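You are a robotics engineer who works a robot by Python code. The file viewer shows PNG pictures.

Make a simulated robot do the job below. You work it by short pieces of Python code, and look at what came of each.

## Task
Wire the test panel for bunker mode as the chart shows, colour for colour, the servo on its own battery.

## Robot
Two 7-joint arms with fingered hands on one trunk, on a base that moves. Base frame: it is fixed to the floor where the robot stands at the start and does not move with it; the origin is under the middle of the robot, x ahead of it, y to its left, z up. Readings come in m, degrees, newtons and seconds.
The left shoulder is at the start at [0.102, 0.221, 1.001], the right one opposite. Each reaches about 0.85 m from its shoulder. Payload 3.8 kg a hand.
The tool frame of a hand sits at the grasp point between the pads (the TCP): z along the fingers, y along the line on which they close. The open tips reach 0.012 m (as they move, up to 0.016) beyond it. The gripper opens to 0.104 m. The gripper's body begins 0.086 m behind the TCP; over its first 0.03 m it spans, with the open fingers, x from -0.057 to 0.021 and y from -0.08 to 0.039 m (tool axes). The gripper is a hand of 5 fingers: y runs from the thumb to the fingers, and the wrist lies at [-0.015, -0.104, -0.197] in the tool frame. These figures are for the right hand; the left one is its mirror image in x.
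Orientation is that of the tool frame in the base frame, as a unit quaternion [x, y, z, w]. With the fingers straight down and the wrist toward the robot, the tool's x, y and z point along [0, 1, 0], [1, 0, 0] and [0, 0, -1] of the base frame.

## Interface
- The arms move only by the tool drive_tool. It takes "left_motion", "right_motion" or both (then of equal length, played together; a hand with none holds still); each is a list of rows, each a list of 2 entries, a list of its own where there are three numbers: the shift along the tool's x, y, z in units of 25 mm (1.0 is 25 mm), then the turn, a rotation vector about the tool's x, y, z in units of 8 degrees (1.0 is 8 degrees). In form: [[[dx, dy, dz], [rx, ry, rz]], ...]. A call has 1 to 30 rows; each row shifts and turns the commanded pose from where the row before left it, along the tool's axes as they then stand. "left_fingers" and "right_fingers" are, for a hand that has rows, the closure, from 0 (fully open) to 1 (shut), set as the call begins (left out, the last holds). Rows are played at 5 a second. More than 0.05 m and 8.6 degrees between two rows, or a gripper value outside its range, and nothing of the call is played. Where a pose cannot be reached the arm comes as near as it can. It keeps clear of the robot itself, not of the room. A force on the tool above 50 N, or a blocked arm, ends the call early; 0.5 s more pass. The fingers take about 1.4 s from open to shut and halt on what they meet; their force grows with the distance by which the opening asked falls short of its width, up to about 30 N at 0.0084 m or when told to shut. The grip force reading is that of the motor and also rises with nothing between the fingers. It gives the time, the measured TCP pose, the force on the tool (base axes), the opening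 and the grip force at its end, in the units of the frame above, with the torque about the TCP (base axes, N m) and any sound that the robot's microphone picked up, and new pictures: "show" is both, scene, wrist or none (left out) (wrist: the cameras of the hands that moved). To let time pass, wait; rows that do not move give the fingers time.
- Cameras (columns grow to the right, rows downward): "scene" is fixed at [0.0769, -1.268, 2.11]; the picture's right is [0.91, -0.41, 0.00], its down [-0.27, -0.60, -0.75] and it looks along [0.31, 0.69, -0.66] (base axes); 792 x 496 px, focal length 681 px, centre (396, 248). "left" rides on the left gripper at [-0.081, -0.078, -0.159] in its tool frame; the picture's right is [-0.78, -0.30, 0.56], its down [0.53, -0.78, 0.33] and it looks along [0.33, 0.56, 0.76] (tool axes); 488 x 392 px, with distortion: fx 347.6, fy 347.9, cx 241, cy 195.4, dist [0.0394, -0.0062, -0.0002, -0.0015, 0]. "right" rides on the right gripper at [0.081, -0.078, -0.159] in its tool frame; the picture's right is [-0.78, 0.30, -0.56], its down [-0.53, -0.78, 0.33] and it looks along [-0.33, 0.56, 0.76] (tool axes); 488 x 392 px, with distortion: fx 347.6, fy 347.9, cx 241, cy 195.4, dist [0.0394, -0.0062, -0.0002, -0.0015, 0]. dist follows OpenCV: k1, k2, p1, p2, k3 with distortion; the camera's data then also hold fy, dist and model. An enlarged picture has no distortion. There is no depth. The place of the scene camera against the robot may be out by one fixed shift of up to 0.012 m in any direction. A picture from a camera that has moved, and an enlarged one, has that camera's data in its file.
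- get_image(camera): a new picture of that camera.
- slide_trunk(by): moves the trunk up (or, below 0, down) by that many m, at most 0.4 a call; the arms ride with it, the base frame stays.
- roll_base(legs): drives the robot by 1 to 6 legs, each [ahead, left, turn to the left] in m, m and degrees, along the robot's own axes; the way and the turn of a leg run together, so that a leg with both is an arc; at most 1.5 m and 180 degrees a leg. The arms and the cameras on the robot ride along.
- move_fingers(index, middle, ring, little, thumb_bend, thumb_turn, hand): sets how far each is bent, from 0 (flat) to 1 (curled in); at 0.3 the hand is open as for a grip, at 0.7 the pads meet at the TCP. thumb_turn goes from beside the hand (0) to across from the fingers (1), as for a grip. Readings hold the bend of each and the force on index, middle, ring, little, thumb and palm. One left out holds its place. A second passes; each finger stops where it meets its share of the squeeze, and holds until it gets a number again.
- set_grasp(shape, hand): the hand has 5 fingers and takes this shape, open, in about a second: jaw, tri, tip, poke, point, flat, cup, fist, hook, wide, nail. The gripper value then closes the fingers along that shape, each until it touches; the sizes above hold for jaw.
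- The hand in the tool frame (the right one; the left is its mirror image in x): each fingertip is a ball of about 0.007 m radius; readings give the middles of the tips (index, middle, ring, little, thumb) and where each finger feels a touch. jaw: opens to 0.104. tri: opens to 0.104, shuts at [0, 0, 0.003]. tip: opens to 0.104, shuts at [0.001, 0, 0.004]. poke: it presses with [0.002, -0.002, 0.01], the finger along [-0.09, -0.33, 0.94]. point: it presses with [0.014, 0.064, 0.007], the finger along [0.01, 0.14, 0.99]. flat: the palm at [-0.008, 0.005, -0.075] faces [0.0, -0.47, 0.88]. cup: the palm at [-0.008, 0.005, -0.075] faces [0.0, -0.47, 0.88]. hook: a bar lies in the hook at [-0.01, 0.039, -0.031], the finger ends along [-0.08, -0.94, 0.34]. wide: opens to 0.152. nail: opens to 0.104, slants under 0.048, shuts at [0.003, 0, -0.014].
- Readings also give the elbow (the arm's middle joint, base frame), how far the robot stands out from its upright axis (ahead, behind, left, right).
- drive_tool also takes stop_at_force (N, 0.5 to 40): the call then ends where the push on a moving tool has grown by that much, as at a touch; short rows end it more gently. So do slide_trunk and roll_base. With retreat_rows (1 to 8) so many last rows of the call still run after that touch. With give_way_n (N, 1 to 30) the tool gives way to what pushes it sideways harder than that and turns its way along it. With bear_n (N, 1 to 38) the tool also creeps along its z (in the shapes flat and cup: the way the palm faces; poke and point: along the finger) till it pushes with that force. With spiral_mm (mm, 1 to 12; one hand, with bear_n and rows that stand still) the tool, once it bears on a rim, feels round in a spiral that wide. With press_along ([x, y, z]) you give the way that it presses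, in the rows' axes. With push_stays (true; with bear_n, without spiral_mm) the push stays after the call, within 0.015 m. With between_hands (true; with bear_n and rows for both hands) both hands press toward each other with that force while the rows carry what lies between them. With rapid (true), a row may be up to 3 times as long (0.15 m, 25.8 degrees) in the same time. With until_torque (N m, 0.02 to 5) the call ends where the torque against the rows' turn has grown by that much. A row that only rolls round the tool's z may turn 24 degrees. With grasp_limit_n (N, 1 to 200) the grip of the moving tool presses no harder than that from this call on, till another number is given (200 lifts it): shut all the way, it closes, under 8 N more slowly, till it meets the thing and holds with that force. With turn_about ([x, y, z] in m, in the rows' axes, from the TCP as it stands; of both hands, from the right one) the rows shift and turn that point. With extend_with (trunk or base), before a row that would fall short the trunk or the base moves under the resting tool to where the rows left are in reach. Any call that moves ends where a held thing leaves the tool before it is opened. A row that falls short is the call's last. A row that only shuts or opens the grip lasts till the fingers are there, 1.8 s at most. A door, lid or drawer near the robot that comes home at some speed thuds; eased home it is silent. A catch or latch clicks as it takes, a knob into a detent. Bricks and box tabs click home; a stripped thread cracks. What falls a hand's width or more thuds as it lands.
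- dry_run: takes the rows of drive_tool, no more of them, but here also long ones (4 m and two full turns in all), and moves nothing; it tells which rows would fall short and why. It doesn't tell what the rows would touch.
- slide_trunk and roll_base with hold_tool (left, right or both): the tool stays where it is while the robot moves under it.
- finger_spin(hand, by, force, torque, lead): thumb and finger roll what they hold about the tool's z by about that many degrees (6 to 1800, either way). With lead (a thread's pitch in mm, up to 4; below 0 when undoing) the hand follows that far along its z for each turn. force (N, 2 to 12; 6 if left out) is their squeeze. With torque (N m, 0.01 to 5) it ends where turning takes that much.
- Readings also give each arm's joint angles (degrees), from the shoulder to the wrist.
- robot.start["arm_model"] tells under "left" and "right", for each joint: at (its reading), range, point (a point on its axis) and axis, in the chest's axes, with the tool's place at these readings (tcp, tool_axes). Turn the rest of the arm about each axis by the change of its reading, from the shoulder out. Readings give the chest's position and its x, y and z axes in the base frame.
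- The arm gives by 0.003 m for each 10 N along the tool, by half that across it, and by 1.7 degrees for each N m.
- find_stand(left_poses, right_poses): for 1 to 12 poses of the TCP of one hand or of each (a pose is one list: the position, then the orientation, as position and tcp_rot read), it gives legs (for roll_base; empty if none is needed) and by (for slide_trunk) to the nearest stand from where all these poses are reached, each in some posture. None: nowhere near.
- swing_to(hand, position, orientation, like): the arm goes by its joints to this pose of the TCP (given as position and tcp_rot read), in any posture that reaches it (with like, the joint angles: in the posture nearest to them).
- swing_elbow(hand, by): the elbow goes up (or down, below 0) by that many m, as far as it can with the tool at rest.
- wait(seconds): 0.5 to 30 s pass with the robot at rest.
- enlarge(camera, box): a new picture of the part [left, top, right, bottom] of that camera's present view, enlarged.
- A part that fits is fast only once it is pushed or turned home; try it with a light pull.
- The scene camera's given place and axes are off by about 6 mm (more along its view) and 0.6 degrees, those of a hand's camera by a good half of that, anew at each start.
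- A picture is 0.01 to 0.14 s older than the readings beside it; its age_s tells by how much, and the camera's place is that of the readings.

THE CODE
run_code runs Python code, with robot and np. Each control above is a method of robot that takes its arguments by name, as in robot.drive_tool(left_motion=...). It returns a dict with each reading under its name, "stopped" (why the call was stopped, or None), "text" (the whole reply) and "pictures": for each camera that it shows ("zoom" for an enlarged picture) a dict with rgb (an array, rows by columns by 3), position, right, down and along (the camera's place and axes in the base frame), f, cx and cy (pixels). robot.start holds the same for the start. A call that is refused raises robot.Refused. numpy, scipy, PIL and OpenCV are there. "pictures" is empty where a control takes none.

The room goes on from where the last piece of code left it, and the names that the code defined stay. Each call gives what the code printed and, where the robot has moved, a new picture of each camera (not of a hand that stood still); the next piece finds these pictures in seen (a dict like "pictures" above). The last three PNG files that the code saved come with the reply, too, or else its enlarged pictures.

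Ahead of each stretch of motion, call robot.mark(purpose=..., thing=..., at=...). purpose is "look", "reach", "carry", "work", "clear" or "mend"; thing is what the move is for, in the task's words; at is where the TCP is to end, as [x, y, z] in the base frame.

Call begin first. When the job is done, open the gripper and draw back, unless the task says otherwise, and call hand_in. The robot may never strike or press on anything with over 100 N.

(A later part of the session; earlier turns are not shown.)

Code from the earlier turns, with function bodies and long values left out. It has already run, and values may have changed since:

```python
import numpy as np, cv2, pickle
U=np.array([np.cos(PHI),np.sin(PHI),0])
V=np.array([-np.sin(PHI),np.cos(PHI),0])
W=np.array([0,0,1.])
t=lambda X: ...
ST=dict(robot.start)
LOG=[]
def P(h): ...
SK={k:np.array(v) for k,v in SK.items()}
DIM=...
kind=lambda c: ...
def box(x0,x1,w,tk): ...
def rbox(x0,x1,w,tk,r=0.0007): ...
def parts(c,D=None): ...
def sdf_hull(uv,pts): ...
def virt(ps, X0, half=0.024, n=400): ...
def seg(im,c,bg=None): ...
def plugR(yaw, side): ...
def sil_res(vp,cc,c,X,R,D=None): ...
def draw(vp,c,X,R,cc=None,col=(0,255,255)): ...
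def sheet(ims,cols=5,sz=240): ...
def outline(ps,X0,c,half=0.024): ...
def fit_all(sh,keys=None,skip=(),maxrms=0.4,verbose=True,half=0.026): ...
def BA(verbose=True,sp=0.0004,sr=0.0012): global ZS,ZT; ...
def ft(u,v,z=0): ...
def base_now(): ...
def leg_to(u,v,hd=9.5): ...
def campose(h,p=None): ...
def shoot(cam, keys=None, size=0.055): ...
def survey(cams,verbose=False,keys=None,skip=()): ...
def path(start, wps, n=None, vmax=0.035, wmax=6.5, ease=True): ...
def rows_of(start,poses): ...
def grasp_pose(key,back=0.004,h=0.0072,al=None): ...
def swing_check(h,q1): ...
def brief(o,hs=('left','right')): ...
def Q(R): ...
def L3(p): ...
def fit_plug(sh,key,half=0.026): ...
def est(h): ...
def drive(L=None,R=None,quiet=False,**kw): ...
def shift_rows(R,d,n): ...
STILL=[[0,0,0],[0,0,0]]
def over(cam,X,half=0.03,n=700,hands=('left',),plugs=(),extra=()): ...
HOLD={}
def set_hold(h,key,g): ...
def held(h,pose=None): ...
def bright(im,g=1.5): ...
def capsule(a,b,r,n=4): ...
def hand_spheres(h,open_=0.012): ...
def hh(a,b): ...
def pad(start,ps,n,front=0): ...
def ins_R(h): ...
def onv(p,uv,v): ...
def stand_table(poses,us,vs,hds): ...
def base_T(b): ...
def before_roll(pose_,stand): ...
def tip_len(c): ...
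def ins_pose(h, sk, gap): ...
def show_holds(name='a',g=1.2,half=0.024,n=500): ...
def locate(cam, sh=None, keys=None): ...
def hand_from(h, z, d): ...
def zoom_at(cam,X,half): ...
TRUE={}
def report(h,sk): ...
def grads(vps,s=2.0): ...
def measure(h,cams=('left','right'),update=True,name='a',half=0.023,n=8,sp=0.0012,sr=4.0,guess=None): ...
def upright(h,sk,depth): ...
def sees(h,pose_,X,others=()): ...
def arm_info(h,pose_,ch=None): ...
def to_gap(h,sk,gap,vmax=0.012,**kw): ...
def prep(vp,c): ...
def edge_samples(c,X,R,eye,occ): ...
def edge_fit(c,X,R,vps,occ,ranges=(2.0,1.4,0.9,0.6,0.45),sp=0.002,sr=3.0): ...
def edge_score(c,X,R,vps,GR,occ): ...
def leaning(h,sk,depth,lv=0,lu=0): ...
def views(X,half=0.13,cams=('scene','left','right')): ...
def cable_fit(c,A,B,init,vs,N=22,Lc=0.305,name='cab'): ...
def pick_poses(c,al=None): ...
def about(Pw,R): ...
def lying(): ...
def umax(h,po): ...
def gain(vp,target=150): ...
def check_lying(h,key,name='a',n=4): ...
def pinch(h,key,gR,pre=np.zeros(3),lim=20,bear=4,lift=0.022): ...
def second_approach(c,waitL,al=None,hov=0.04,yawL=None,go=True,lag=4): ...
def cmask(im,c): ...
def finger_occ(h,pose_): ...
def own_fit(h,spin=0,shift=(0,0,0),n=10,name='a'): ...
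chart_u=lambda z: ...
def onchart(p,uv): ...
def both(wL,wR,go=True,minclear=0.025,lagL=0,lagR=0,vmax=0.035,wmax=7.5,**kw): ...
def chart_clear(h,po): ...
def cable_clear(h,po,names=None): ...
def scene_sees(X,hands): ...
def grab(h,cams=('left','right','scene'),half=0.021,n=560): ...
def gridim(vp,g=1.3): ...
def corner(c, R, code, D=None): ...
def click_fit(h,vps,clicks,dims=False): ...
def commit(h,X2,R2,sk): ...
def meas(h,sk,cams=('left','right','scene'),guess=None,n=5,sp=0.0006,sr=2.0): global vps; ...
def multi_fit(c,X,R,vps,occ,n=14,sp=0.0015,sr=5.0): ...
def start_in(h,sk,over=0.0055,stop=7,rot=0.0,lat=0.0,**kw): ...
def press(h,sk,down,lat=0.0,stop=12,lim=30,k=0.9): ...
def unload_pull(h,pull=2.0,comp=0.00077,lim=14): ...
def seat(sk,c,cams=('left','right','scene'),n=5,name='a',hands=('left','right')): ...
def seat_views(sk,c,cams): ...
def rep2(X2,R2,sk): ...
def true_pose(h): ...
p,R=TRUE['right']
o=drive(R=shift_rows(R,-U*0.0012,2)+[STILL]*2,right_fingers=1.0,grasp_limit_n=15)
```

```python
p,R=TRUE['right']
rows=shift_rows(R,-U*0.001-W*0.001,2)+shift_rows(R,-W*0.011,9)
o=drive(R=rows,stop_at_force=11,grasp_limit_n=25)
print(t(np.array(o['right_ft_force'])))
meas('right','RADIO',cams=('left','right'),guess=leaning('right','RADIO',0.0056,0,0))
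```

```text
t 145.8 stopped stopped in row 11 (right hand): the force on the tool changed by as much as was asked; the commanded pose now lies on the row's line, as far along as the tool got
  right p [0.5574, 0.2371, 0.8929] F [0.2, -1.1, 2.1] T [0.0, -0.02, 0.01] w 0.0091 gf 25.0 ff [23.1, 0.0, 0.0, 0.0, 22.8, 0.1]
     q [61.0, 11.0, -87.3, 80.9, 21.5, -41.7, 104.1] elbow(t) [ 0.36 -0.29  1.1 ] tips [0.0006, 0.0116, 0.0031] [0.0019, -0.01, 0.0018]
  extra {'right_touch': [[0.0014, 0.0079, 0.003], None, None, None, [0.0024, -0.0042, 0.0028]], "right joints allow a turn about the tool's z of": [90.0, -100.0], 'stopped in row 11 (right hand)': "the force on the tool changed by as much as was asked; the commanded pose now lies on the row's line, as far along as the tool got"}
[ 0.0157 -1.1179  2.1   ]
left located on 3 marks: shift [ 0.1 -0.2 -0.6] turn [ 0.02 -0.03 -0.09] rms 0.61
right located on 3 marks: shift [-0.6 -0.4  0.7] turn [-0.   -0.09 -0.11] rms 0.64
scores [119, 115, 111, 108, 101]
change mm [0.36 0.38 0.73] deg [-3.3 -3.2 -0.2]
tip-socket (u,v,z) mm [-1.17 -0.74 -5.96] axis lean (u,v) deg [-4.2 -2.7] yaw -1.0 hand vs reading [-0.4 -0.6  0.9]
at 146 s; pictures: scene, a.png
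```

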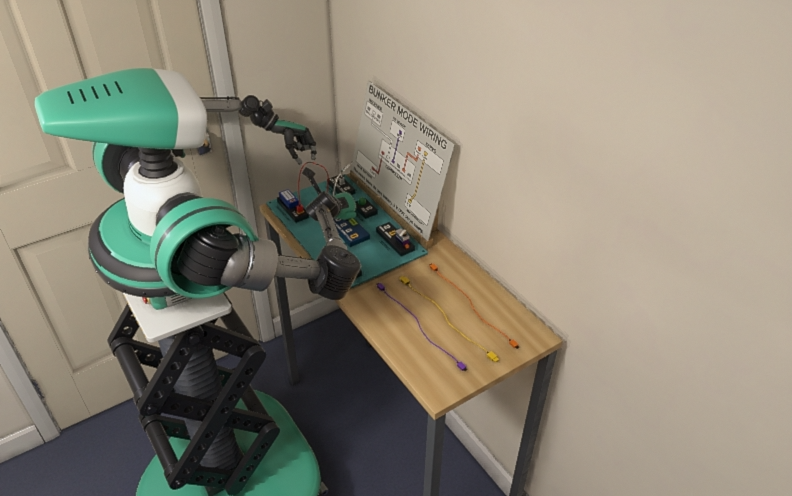

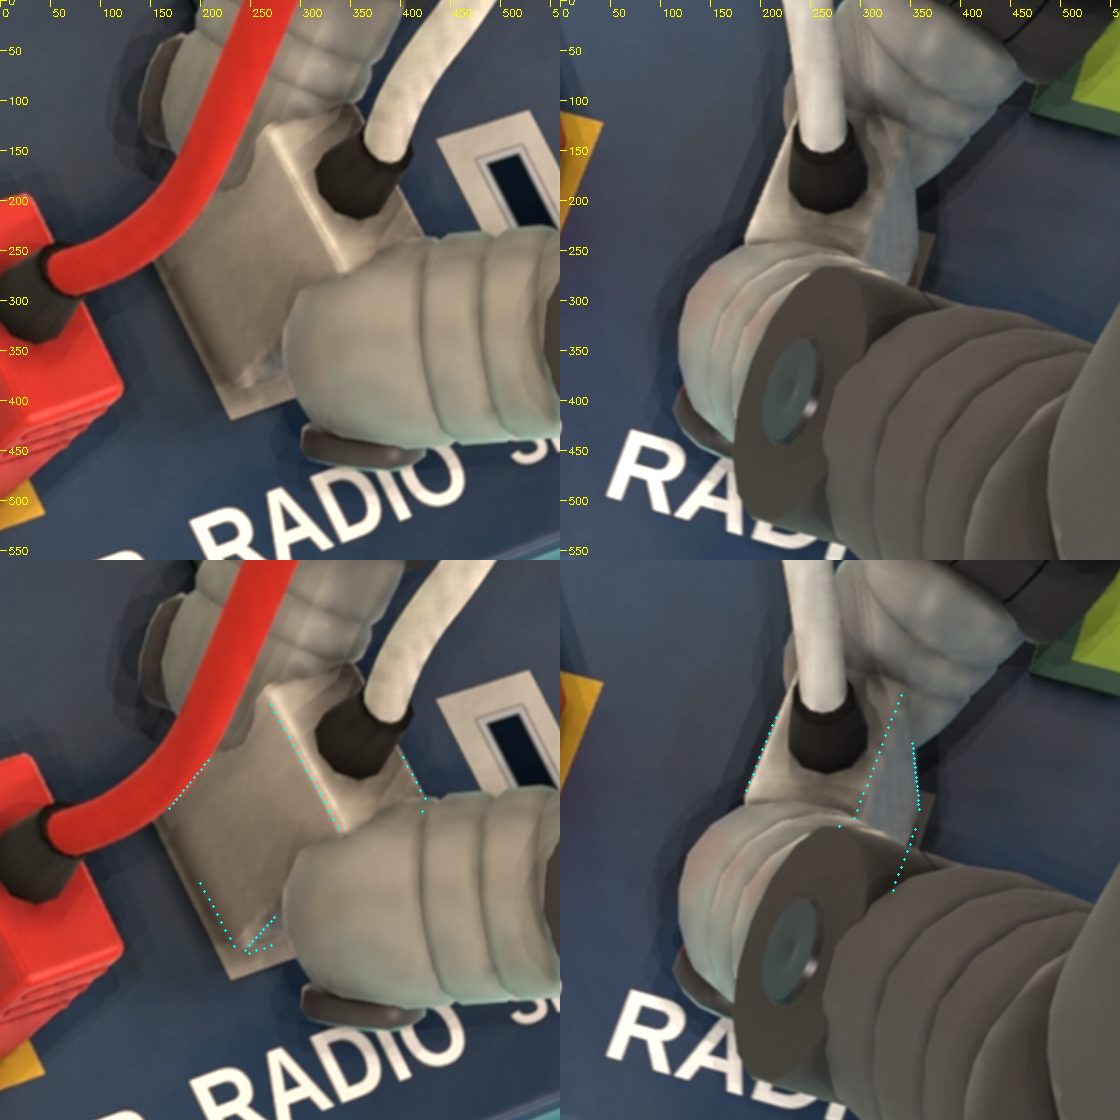

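```python
for i,o in enumerate(LOG):
    ks=[k for k in o if 'sound' in k or 'heard' in k or 'micro' in k]
    if ks: print(i,o.get('clock'),{k:o[k] for k in ks}, o['left_ft_force'],o['right_ft_force'])
print(LOG[-1]['text'])
for o in LOG[-24:]:
    print(o.get('clock'),str(o.get('stopped'))[:20],'L',t(np.array(o['left_position'])).round(4),t(np.array(o['left_ft_force'])).round(1),'R',t(np.array(o['right_position'])).round(4),t(np.array(o['right_ft_force'])).round(1))
```

```text
21 50.8 {'heard': 'snap'} [-2.3, 2.7, 19.0] [0.3, 0.4, -0.2]
28 67.0 {'heard': 'snap'} [-0.5, 0.6, 0.3] [-1.8, -3.0, 18.3]
52 121.4 {'heard': 'snap'} [-0.9, 0.2, 4.2] [0.4, 0.0, 0.0]
59 135.5 {'heard': 'snap'} [0.4, 0.2, 0.2] [-1.1, 1.1, 2.5]
clock: 145.8
left_position: [0.5381, 0.4059, 0.9765]
left_tcp_rot: [0.612, 0.72, -0.213, 0.248]
left_ft_force: [-0.5, 0.7, 0.3]
left_ft_torque: [-0.01, -0.01, 0.03]
left_gripper_width: 0.0262
left_finger_force: 0.0
left_shape: tip
left_bend: [0.58, 0.93, 0.95, 0.96, 0.6, 1.0]
left_finger forces: [0.1, 0.0, 0.0, 0.0, 0.0, 0.0]
left_fingertips: [[0.0003, 0.0223, 0.0046], [0.0084, -0.004, -0.0475], [0.0246, -0.0071, -0.0552], [0.0358, -0.0086, -0.0623], [0.0007, -0.022, 0.0027]]
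left_joint angles: [45.9, 79.1, -57.2, 88.7, 123.7, -37.6, -3.5]
left_elbow: [0.0993, 0.4844, 1.2036]
right_position: [0.5574, 0.2371, 0.8929]
right_tcp_rot: [0.61, 0.721, 0.214, -0.249]
right_ft_force: [0.2, -1.1, 2.1]
right_ft_torque: [0.0, -0.02, 0.01]
right_gripper_width: 0.0091
right_finger_force: 25.0
right_shape: tip
right_bend: [0.67, 1.0, 1.0, 1.0, 0.67, 1.0]
right_finger forces: [23.1, 0.0, 0.0, 0.0, 22.8, 0.1]
right_fingertips: [[0.0006, 0.0116, 0.0031], [-0.0083, -0.0022, -0.0576], [-0.0249, -0.0035, -0.0649], [-0.0367, -0.0056, -0.0702], [0.0019, -0.01, 0.0018]]
right_touch: [[0.0014, 0.0079, 0.003], -, -, -, [0.0024, -0.0042, 0.0028]]
right_joint angles: [61.0, 11.0, -87.3, 80.9, 21.5, -41.7, 104.1]
right_elbow: [0.3987, -0.228, 1.0967]
right joints allow a turn about the tool's z of: [90.0, -100.0]
trunk travel left (down, up): [-0.324, 0.132]
robot x, y, heading: [0.0926, -0.0292, 9.2]
stands out: [0.559, 0.391, 0.561, 0.351]
chest position: [0.0736, -0.0289, 1.2529]
chest axes: [[0.9857, 0.1619, -0.0476], [-0.1621, 0.9868, 0.0], [0.047, 0.0078, 0.9989]]
stopped in row 11 (right hand): the force on the tool changed by as much as was asked; the commanded pose now lies on the row's line, as far along as the tool got
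97.2 None L [ 0.7633 -0.279   0.9365] [-0.1 -0.3 -0.4] R [ 0.7558 -0.5352  0.8985] [-0.1  0.9 -0.7]
98.5 None L [ 0.7633 -0.279   0.9363] [-0.6  0.1  0. ] R [ 0.7601 -0.5368  0.8617] [ 0.   0.8 -0.1]
99.4 None L [ 0.7631 -0.2789  0.9364] [ 0.5 -0.5 -0.1] R [ 0.7569 -0.5364  0.8604] [ 0.3 -1.   1.8]
101.2 None L [ 0.7623 -0.2825  0.935 ] [ 0.8 -0.3 -0.4] R [ 0.7574 -0.5359  0.8621] [-0.1  2.6  5.5]
102.4 None L [ 0.7644 -0.2806  0.9356] [-0.2 -0.4  0.8] R [ 0.7577 -0.537   0.8807] [-0.8 -0.3  0.9]
106.6 None L [ 0.7225 -0.2492  0.9851] [-0.1 -0.5  0.2] R [ 0.6763 -0.4753  0.9759] [-0.1 -0.2 -0.3]
108.6 None L [ 0.7225 -0.2493  0.9851] [-0.   0.5 -0.3] R [ 0.6762 -0.4753  0.9756] [-0.3  0.2  0.7]
111.8 None L [0.6355 0.0779 0.9854] [ 0.   0.  -0.2] R [ 0.5906 -0.1482  0.9757] [ 0.3 -0.  -0.2]
114.2 None L [0.6907 0.2676 0.9356] [ 0.3 -0.4  0.4] R [0.5551 0.0836 0.9398] [0.3 0.8 0.1]
116.1 None L [0.6887 0.2712 0.9028] [0.  0.7 0.2] R [0.5552 0.0835 0.9399] [-0.4 -0.2 -0.1]
118.3 None L [0.6901 0.2715 0.8997] [1.5 0.4 6.1] R [0.5543 0.0844 0.9401] [-0.1 -0.6  0.1]
121.4 stopped in row 11 (l L [0.6898 0.2707 0.8949] [-0.9  0.3  4.2] R [0.5541 0.0842 0.9404] [ 0.4 -0.1  0. ]
122.8 None L [0.6893 0.2701 0.8965] [-0.4 -0.4 -4.7] R [0.5541 0.0843 0.9401] [ 0.4  0.7 -0.1]
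125.2 None L [0.6872 0.2698 0.8955] [-8.  -0.6 -0.4] R [0.5541 0.0825 0.9396] [-0.5 -0.2 -0.2]
127.5 None L [0.5977 0.3115 0.9767] [-0.4 -0.4  0.3] R [0.5916 0.142  0.9173] [-0.4 -0.1 -0.6]
128.8 None L [0.5978 0.3116 0.9765] [-0.4  0.6 -0.3] R [0.5901 0.1412 0.9022] [ 0.3  0.4 -0.5]
131.0 None L [0.5973 0.3114 0.9767] [ 0.7 -0.   0.7] R [0.5891 0.1397 0.899 ] [-1.6 -0.5  3.8]
133.3 None L [0.5973 0.3111 0.9768] [-0.1 -0.1  0.2] R [0.5925 0.1421 0.8961] [-2.9 -3.   7.7]
135.5 stopped in row 8 (ri L [0.5973 0.3116 0.9768] [0.4 0.1 0.2] R [0.5925 0.1417 0.8939] [-0.9  1.3  2.5]
136.7 None L [0.5979 0.3117 0.9765] [ 0.1  0.2 -0.1] R [0.5935 0.1393 0.8949] [-0.1  0.5 -2. ]
138.7 None L [0.5978 0.3116 0.9764] [-0.1 -0.3 -0.4] R [0.5937 0.1397 0.8962] [ 1.2 -0.6 -0.7]
140.4 None L [0.5979 0.3115 0.9764] [ 0.   0.  -0.5] R [0.5901 0.1412 0.896 ] [ 0.1  0.6 -0.4]
143.0 None L [0.598  0.3116 0.9764] [ 0.2 -0.2 -0.2] R [0.59   0.1418 0.8947] [-0.4 -0.4 -0.7]
145.8 stopped in row 11 (r L [0.5977 0.3115 0.9765] [-0.4  0.8  0.3] R [0.5889 0.1419 0.8929] [ 0.  -1.1  2.1]
at 146 s; pictures: none, as the robot has not moved
```

```python
p,R=TRUE['right']
rows=shift_rows(R,-U*0.0006-V*0.0004-W*0.002,1)+shift_rows(R,-W*0.010-V*0.0005,5)+[STILL]*2
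o=drive(R=rows,grasp_limit_n=28)
print(t(np.array(o['right_ft_force'])))
meas('right','RADIO',cams=('left','right'),guess=leaning('right','RADIO',0.0059,0,0))
```

```text
t 147.5 stopped None
  right p [0.5564, 0.2373, 0.8884] F [0.6, -0.9, 16.6] T [0.03, -0.11, 0.02] w 0.0093 gf 28.1 ff [28.7, 0.0, 0.1, 0.0, 28.6, 0.1]
     q [60.1, 10.9, -87.0, 80.4, 20.2, -40.6, 104.3] elbow(t) [ 0.36 -0.29  1.09] tips [0.0004, 0.0107, 0.0028] [0.0029, -0.0106, 0.0021]
  extra {'left_mean force': [0.46, -0.07, 0.19], 'right_mean force': [1.06, -1.27, 16.63], 'right_touch': [[0.0013, 0.0082, 0.003], None, None, None, [0.0015, -0.0056, 0.0022]], "right joints allow a turn about the tool's z of": [90.0, -100.0]}
[ 0.4432 -0.9867 16.6   ]
left located on 3 marks: shift [-0.3  0.3 -0.3] turn [ 0.04 -0.03 -0.11] rms 0.29
right located on 2 marks: shift [ 0.3  0.4 -0.1] turn [-0.02  0.   -0.04] rms 0.34
scores [191, 187, 185, 166, 164]
change mm [-0.16 -0.08  3.83] deg [-0.6 -2.1  0.8]
tip-socket (u,v,z) mm [-0.58 -0.39 -5.79] axis lean (u,v) deg [-1.6 -2.8] yaw 0.1 hand vs reading [0.5 0.2 0.6]
at 148 s; pictures: scene, a.png
```

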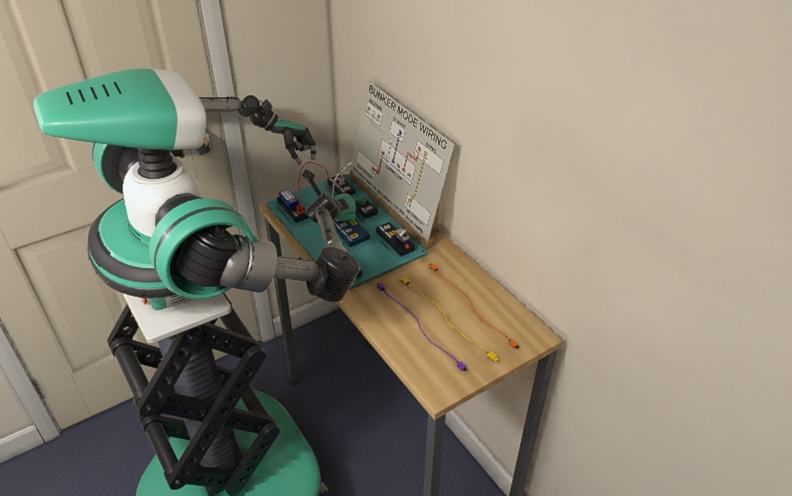

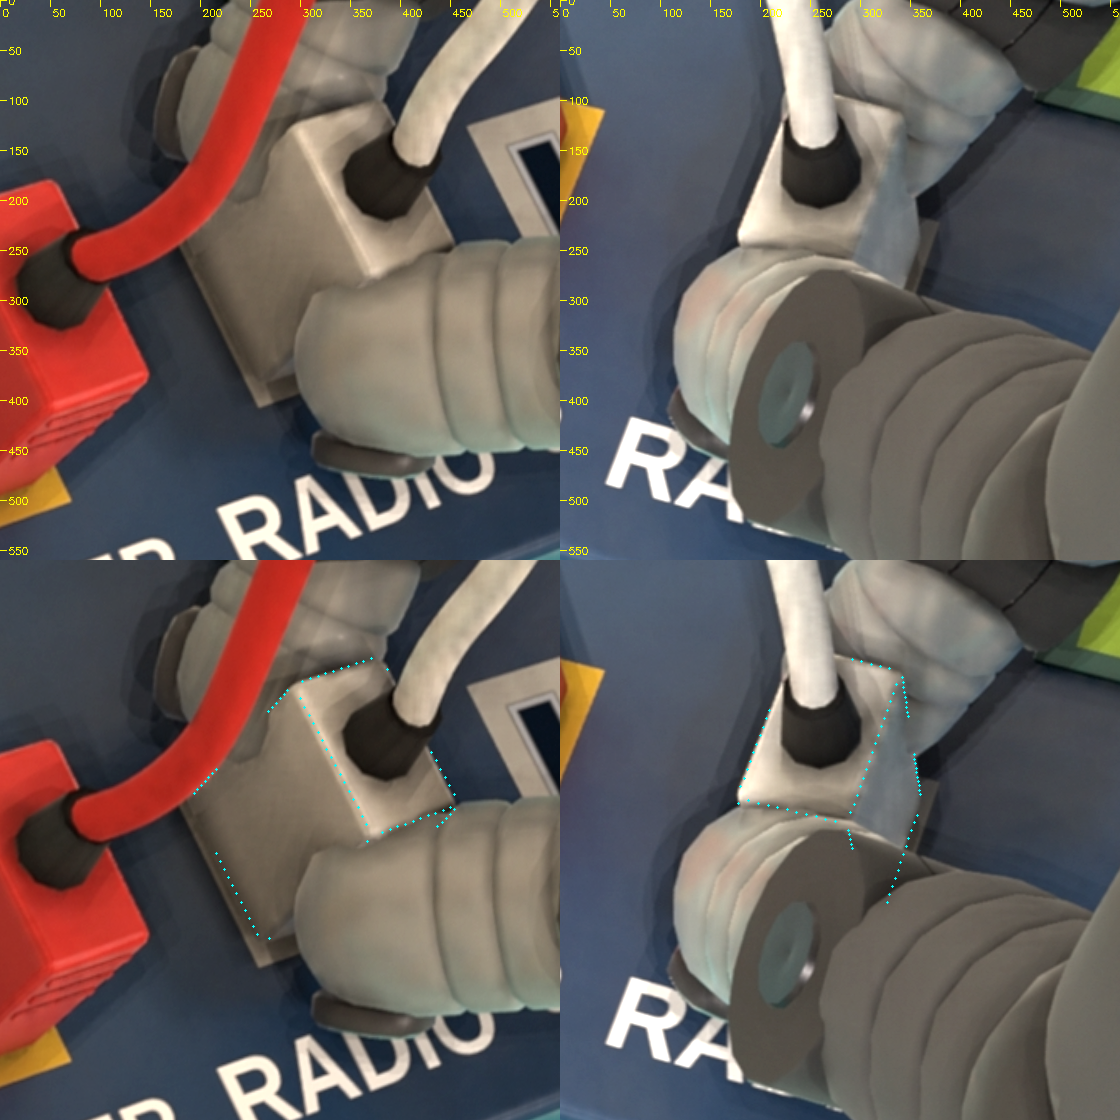

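```python
robot.mark(purpose='work',thing='white plug in the RADIO socket',at=[float(a) for a in TRUE['right'][0]+W*0.005])
F=np.array(ST['right_mean force']); p,R=TRUE['right']
d=W*(F[2]+2.0)*0.00077+V*0.0004
o=drive(R=shift_rows(R,d,5)+[STILL]*2,grasp_limit_n=16)
print(t(np.array(o['right_mean force'])))
meas('right','RADIO',cams=('left','right'),guess=leaning('right','RADIO',0.0059,0,0))
```

```text
t 149.0 stopped None
  right p [0.5566, 0.2371, 0.8934] F [0.7, -1.2, 0.4] T [-0.02, 0.0, -0.02] w 0.0098 gf 15.8 ff [15.1, 0.0, 0.0, 0.0, 14.6, 0.0]
     q [60.6, 10.9, -86.7, 81.1, 21.5, -42.3, 103.6] elbow(t) [ 0.35 -0.29  1.1 ] tips [0.0004, 0.0107, 0.0028] [-0.0008, -0.0107, 0.0019]
  extra {'left_mean force': [-0.45, -0.12, -0.18], 'right_mean force': [0.54, -0.06, -0.16], 'right_touch': [[0.0002, 0.0074, 0.0032], None, None, None, [0.0002, -0.0053, 0.0019]], "right joints allow a turn about the tool's z of": [90.0, -100.0]}
[ 0.5227 -0.1483 -0.16  ]
left located on 3 marks: shift [ 0.3  0.  -1.2] turn [ 0.03  0.01 -0.05] rms 0.58
right located on 2 marks: shift [ 0.4 -0.4 -0.9] turn [ 0.02 -0.04 -0.02] rms 0.22
scores [182, 179, 145, 118, 55]
change mm [-0.35 -1.11 -3.23] deg [ 1.2 -4.2  4.9]
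tip-socket (u,v,z) mm [-0.03 -0.32 -5.8 ] axis lean (u,v) deg [ 2.1 -2.2] yaw 4.6 hand vs reading [ 0.5 -0.1 -0.5]
at 149 s; pictures: scene, right, a.png
```

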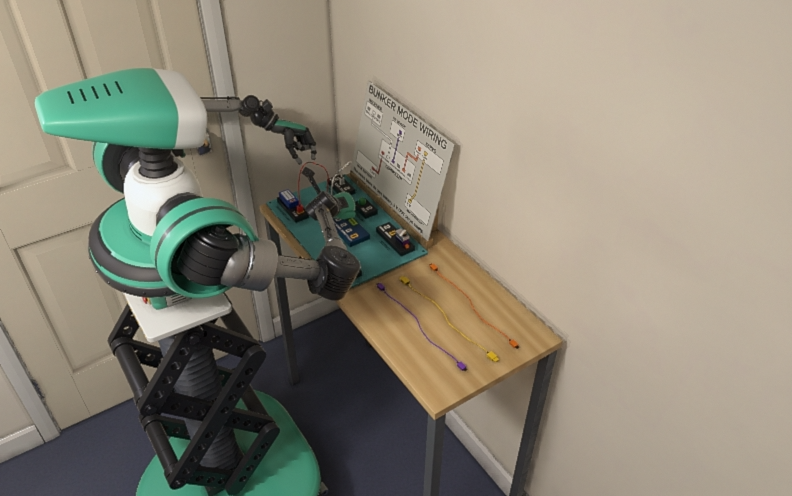

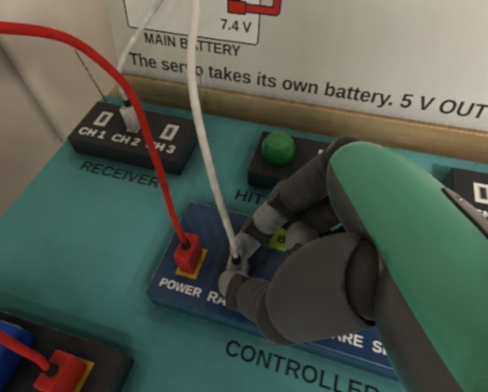

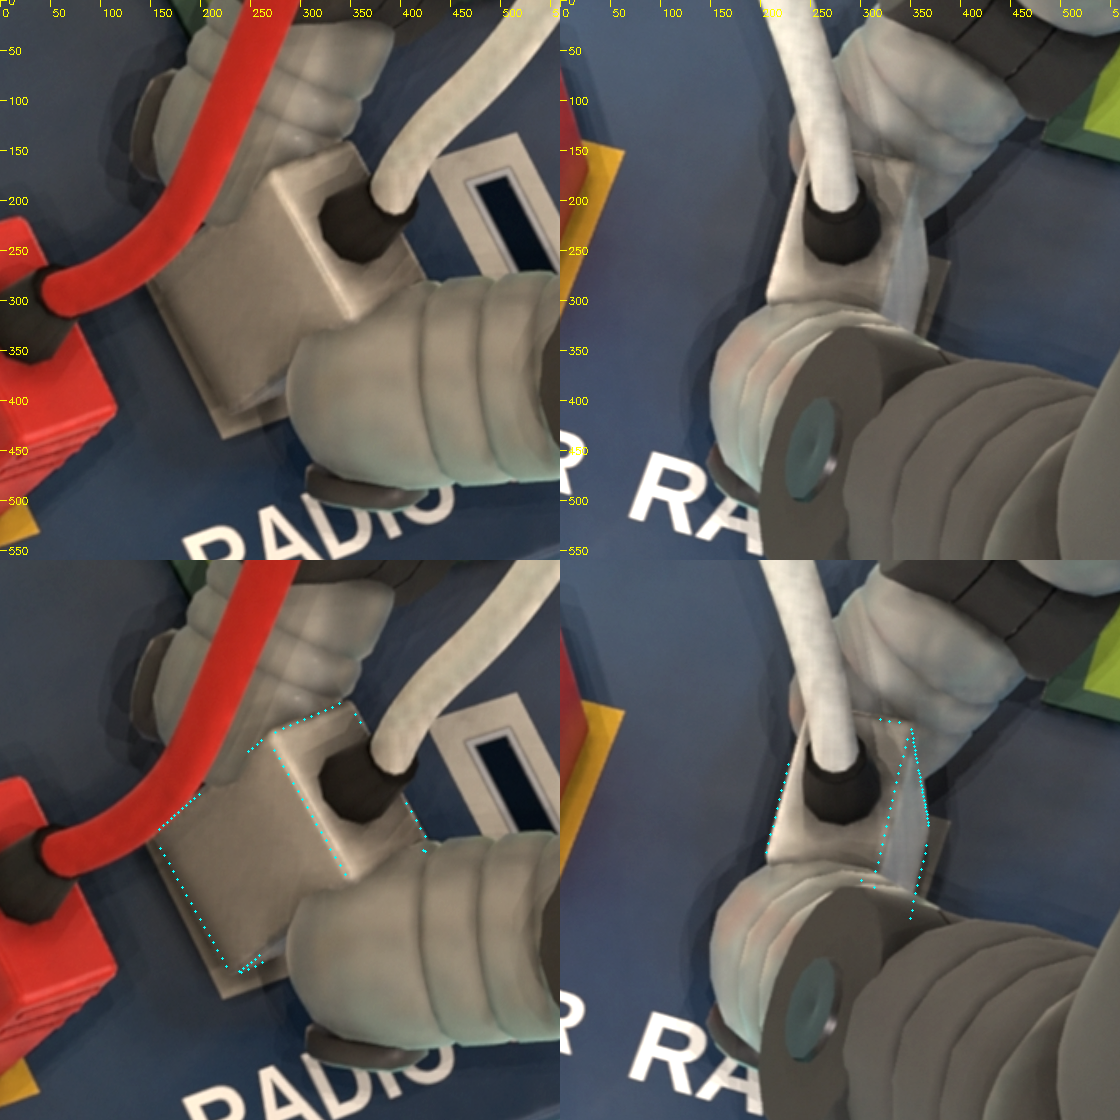

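```python
p,R=TRUE['right']
o=drive(R=shift_rows(R,W*0.002,2)+[STILL]*2)
print(t(np.array(o['right_mean force'])))
meas('right','RADIO',cams=('left','right'),guess=leaning('right','RADIO',0.0059,0,0))
```

```text
t 150.7 stopped None
  right p [0.5561, 0.2368, 0.8964] F [-0.1, -1.1, -2.6] T [-0.04, 0.07, -0.01] w 0.0096 gf 16.1 ff [12.2, 0.0, 0.0, 0.1, 13.0, 0.1]
     q [60.8, 11.1, -86.6, 81.7, 21.9, -42.8, 103.4] elbow(t) [ 0.35 -0.29  1.1 ] tips [0.0039, 0.011, 0.0038] [-0.0008, -0.0107, 0.0019]
  extra {'left_mean force': [-0.06, 0.04, -0.11], 'right_mean force': [-0.22, -0.25, -1.43], 'right_touch': [[0.0027, 0.0069, 0.0043], None, None, None, [-0.0003, -0.0062, 0.0032]], "right joints allow a turn about the tool's z of": [90.0, -100.0]}
[-0.2582 -0.2103 -1.43  ]
left located on 3 marks: shift [ 0.1 -0.1  0.3] turn [ 0.   -0.08 -0.15] rms 0.81
right located on 3 marks: shift [-0.3  0.   0.3] turn [ 0.   -0.03 -0.02] rms 0.32
scores [169, 168, 168, 167, 68]
change mm [ 0.46  0.94 -1.43] deg [0.5 0.8 0.8]
tip-socket (u,v,z) mm [-0.22 -0.17 -4.36] axis lean (u,v) deg [ 1.2 -1.9] yaw 5.4 hand vs reading [0.1 0.  0.2]
at 151 s; pictures: scene, a.png
```

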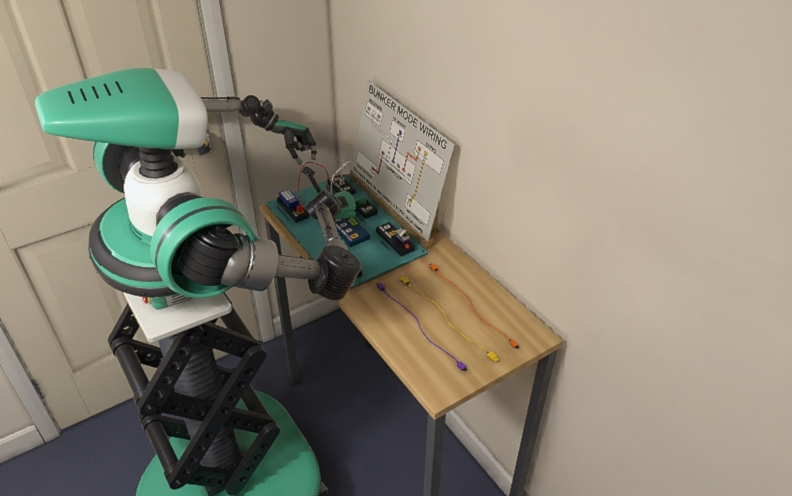

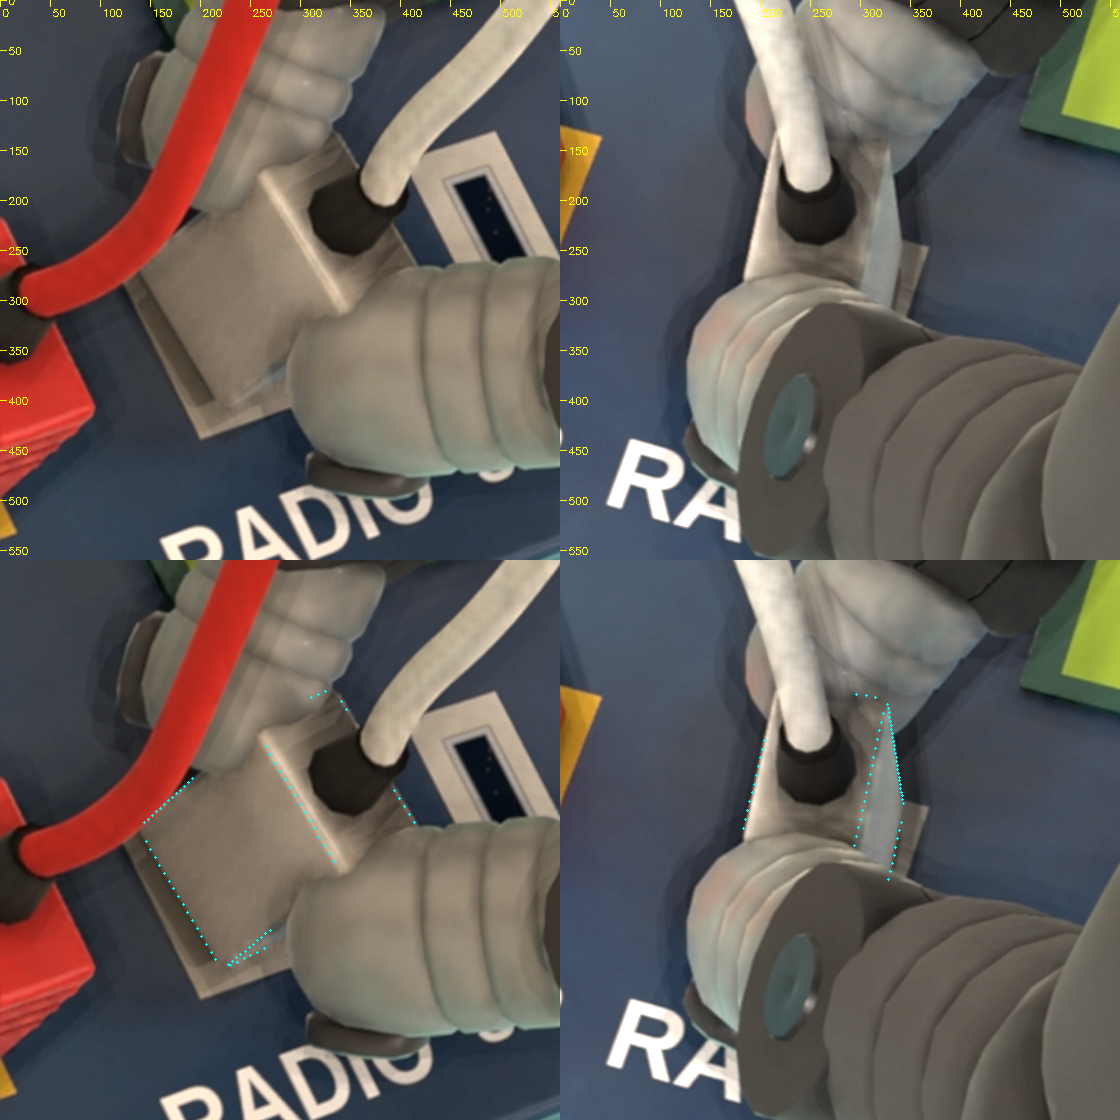

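```python
p,R=TRUE['right']
robot.mark(purpose='mend',thing='white plug at the RADIO socket',at=[float(a) for a in p+W*0.013])
o=drive(R=shift_rows(R,W*0.013,5)+[STILL],grasp_limit_n=20)
print(t(np.array(o['right_ft_force'])))
meas('right','RADIO',cams=('left','right'))
```

```text
t 152.9 stopped None
  right p [0.5562, 0.2357, 0.9085] F [0.0, 0.0, -0.1] T [0.01, 0.03, 0.0] w 0.0085 gf 19.9 ff [19.1, 0.0, 0.0, 0.1, 19.2, 0.1]
     q [61.7, 11.6, -85.8, 83.2, 23.2, -44.2, 102.6] elbow(t) [ 0.36 -0.29  1.1 ] tips [0.0018, 0.0108, 0.0037] [-0.0002, -0.0096, 0.0027]
  extra {'right_touch': [[0.0029, 0.0076, 0.0031], None, None, None, [0.0006, -0.0049, 0.0026]], "right joints allow a turn about the tool's z of": [90.0, -110.0], 'heard': 'pop'}
[ 0.   0.  -0.1]
left located on 2 marks: shift [ 0.2 -0.2 -0.7] turn [ 0.03  0.01 -0.06] rms 0.22
right located on 2 marks: shift [ 0.8 -0.  -1.2] turn [ 0.01 -0.05 -0.05] rms 0.5
scores [182, 181, 177, 177, 176]
change mm [ 0.39 -0.18  0.6 ] deg [-0.3  3.2 -0.1]
tip-socket (u,v,z) mm [-0.64 -1.1   9.57] axis lean (u,v) deg [-2.  -2.2] yaw 5.4 hand vs reading [ 0.9  0.1 -0.4]
at 153 s; pictures: scene, right, a.png
```

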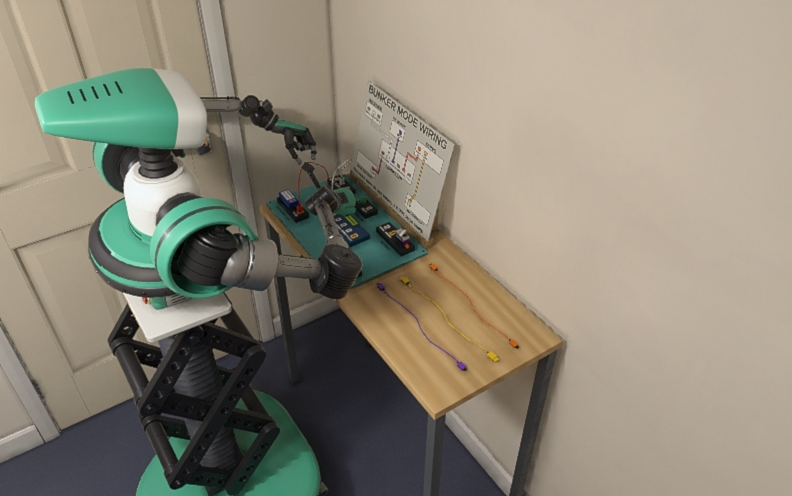

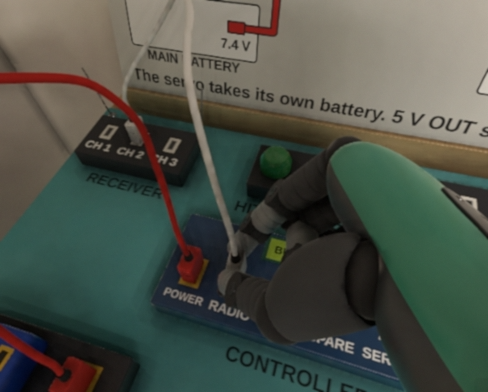

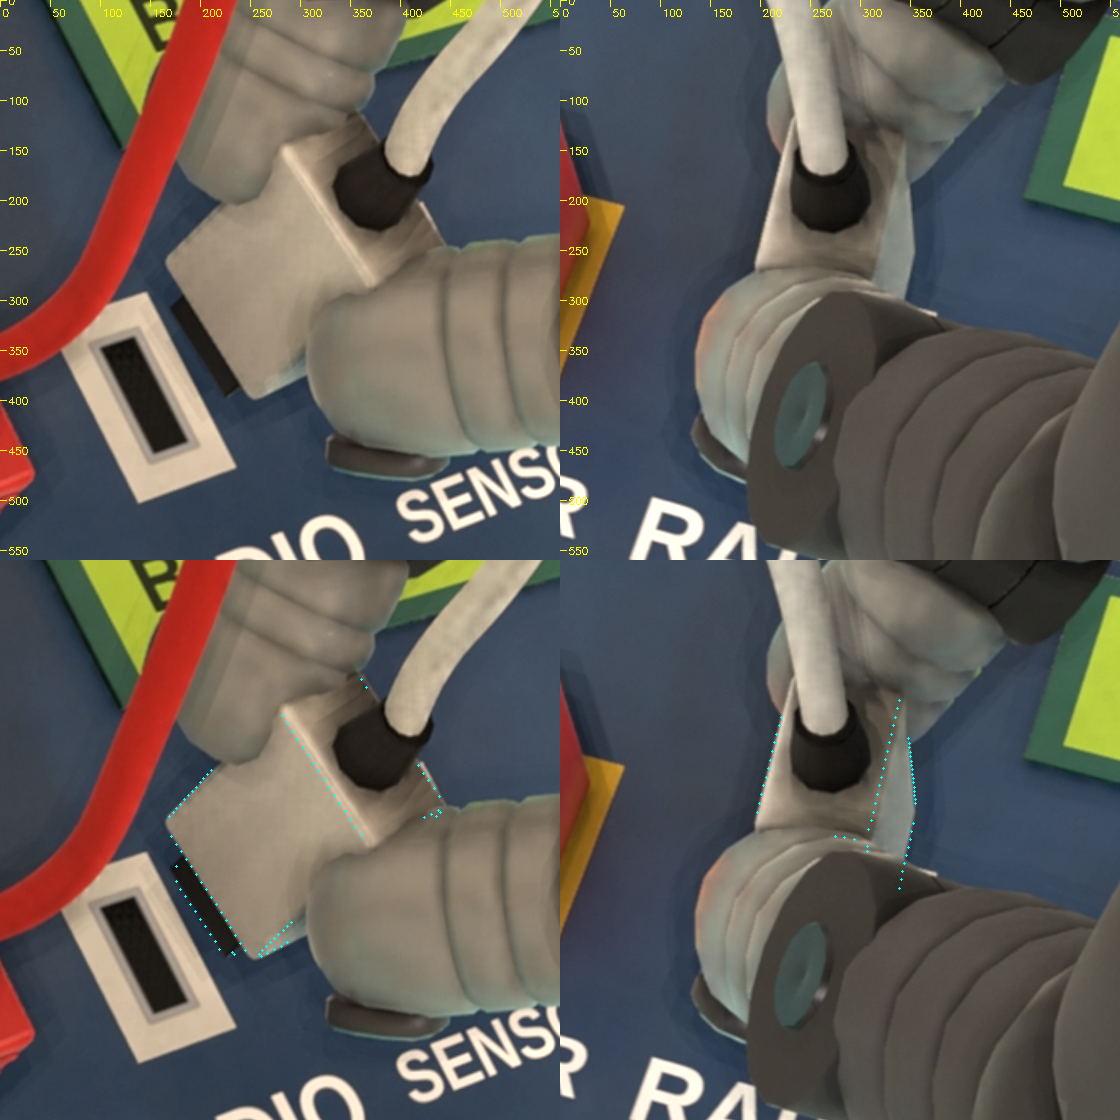

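```python
g=ins_pose('right','RADIO',0.0015)
robot.mark(purpose='mend',thing='white plug into the RADIO socket',at=[float(a) for a in g[0]-W*0.007])
o=to_gap('right','RADIO',0.0015)
meas('right','RADIO',cams=('left','right'))
```

```text
t 153.9 stopped None
  right p [0.5556, 0.2359, 0.9013] F [-0.5, -0.7, -1.1] T [0.0, 0.0, 0.0] w 0.0085 gf 20.3 ff [19.2, 0.0, 0.0, 0.1, 19.0, 0.0]
     q [57.4, 11.1, -84.9, 84.1, 11.7, -46.8, 112.0] elbow(t) [ 0.35 -0.29  1.09] tips [0.0018, 0.0108, 0.0037] [-0.0002, -0.0096, 0.0027]
  extra {'right_touch': [[0.0014, 0.0085, 0.0038], None, None, None, [-0.0005, -0.0047, 0.0032]], "right joints allow a turn about the tool's z of": [100.0, -120.0]}
left located on 3 marks: shift [ 0.2  0.1 -0.5] turn [ 0.02 -0.02 -0.11] rms 0.67
right located on 2 marks: shift [ 0.5 -0.  -0.1] turn [-0.01 -0.01  0.01] rms 0.03
scores [187, 187, 187, 187, 147]
change mm [-0.03  0.03  0.1 ] deg [ 0.   0.2 -0.2]
tip-socket (u,v,z) mm [-0.59 -0.09  1.34] axis lean (u,v) deg [-0.2  0.1] yaw -0.3 hand vs reading [0.6 0.1 0. ]
at 154 s; pictures: scene, right, a.png
```

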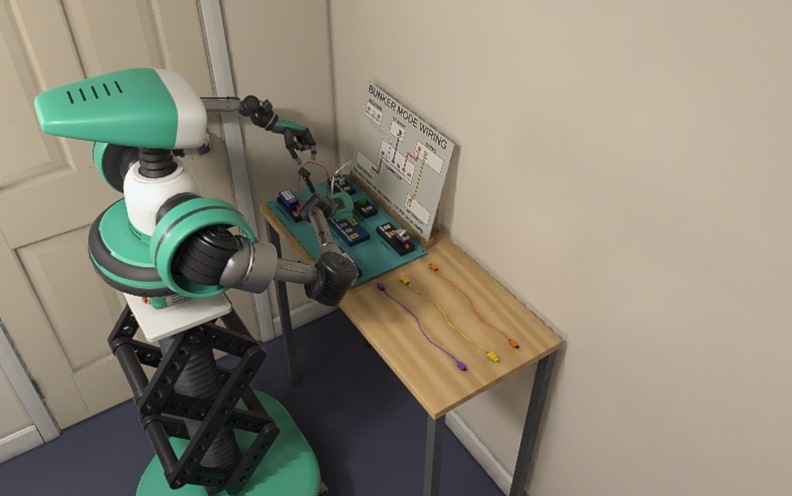

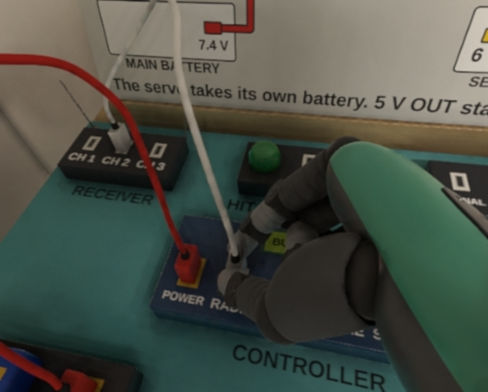

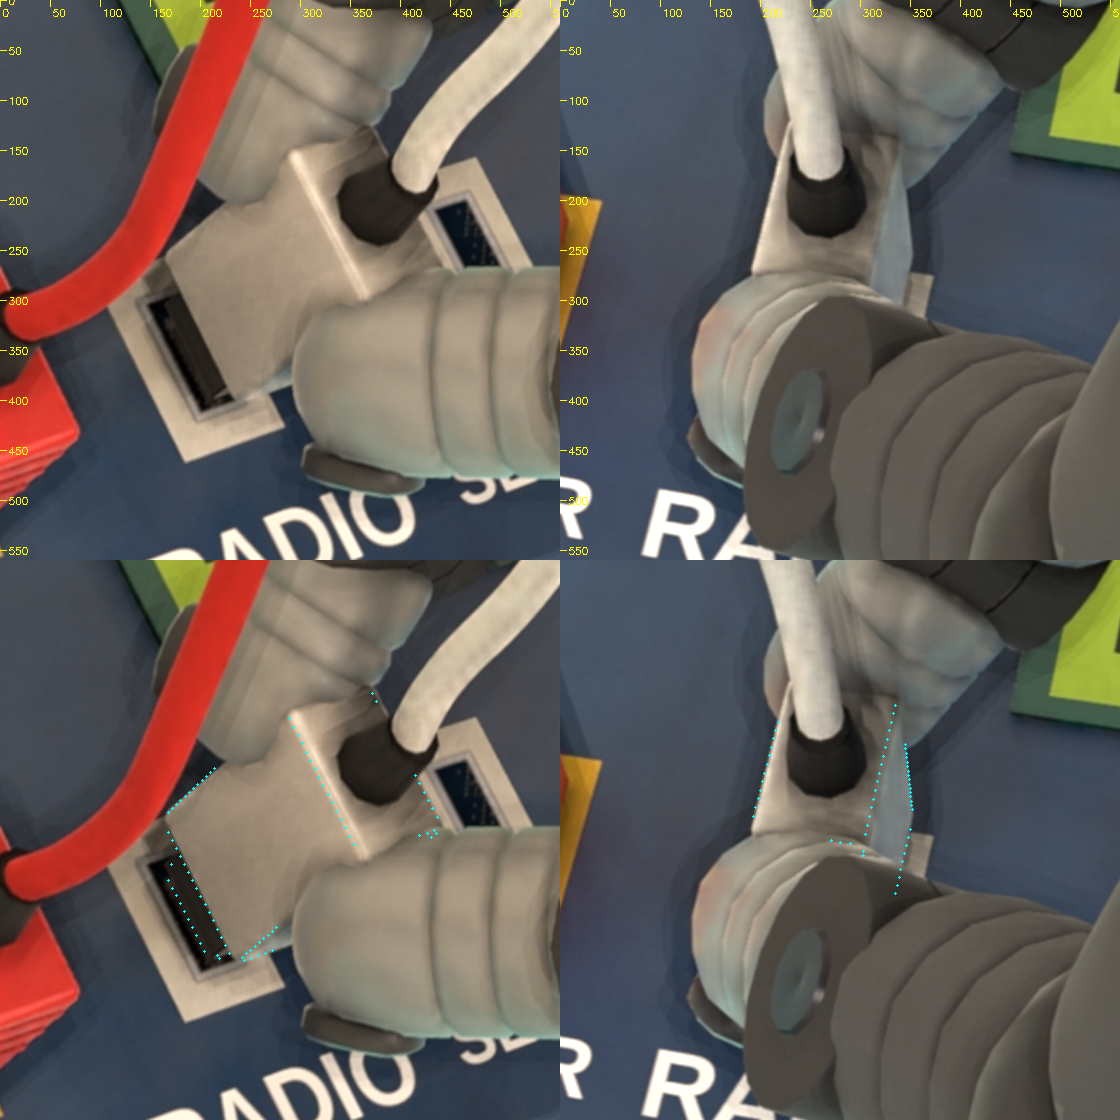

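```python
p,R=TRUE['right']
rows=shift_rows(R,U*0.0002-W*0.0013,2)+shift_rows(R,-W*0.0055-V*0.0003,5)
o=drive(R=rows,stop_at_force=7)
print(t(np.array(o['right_ft_force'])))
meas('right','RADIO',cams=('left','right'),guess=leaning('right','RADIO',0.002,0,0))
```

```text
t 155.8 stopped None
  right p [0.5567, 0.2373, 0.8946] F [0.6, -0.3, 4.3] T [0.05, 0.0, -0.02] w 0.0086 gf 20.3 ff [19.3, 0.0, 0.0, 0.0, 19.2, 0.0]
     q [56.9, 10.8, -84.8, 83.2, 11.0, -45.9, 112.0] elbow(t) [ 0.34 -0.29  1.08] tips [0.0018, 0.0108, 0.0037] [0.0023, -0.0102, 0.0017]
  extra {'right_touch': [[0.0024, 0.0078, 0.0038], None, None, None, [0.0017, -0.0047, 0.0037]], "right joints allow a turn about the tool's z of": [100.0, -120.0]}
[ 0.5423 -0.3949  4.3   ]
left located on 3 marks: shift [ 0.1  0.  -0.6] turn [ 0.02 -0.01 -0.08] rms 0.37
right located on 3 marks: shift [ 0.1 -0.5 -1.8] turn [ 0.04 -0.07 -0.04] rms 0.4
scores [173, 170, 169, 168, 140]
change mm [-0.54  0.56  1.17] deg [-1.5  0.2 -2.4]
tip-socket (u,v,z) mm [-0.04 -0.22 -1.86] axis lean (u,v) deg [-0.2 -1.3] yaw -2.6 hand vs reading [ 0.1 -0.9 -0.5]
at 156 s; pictures: scene, right, a.png
```

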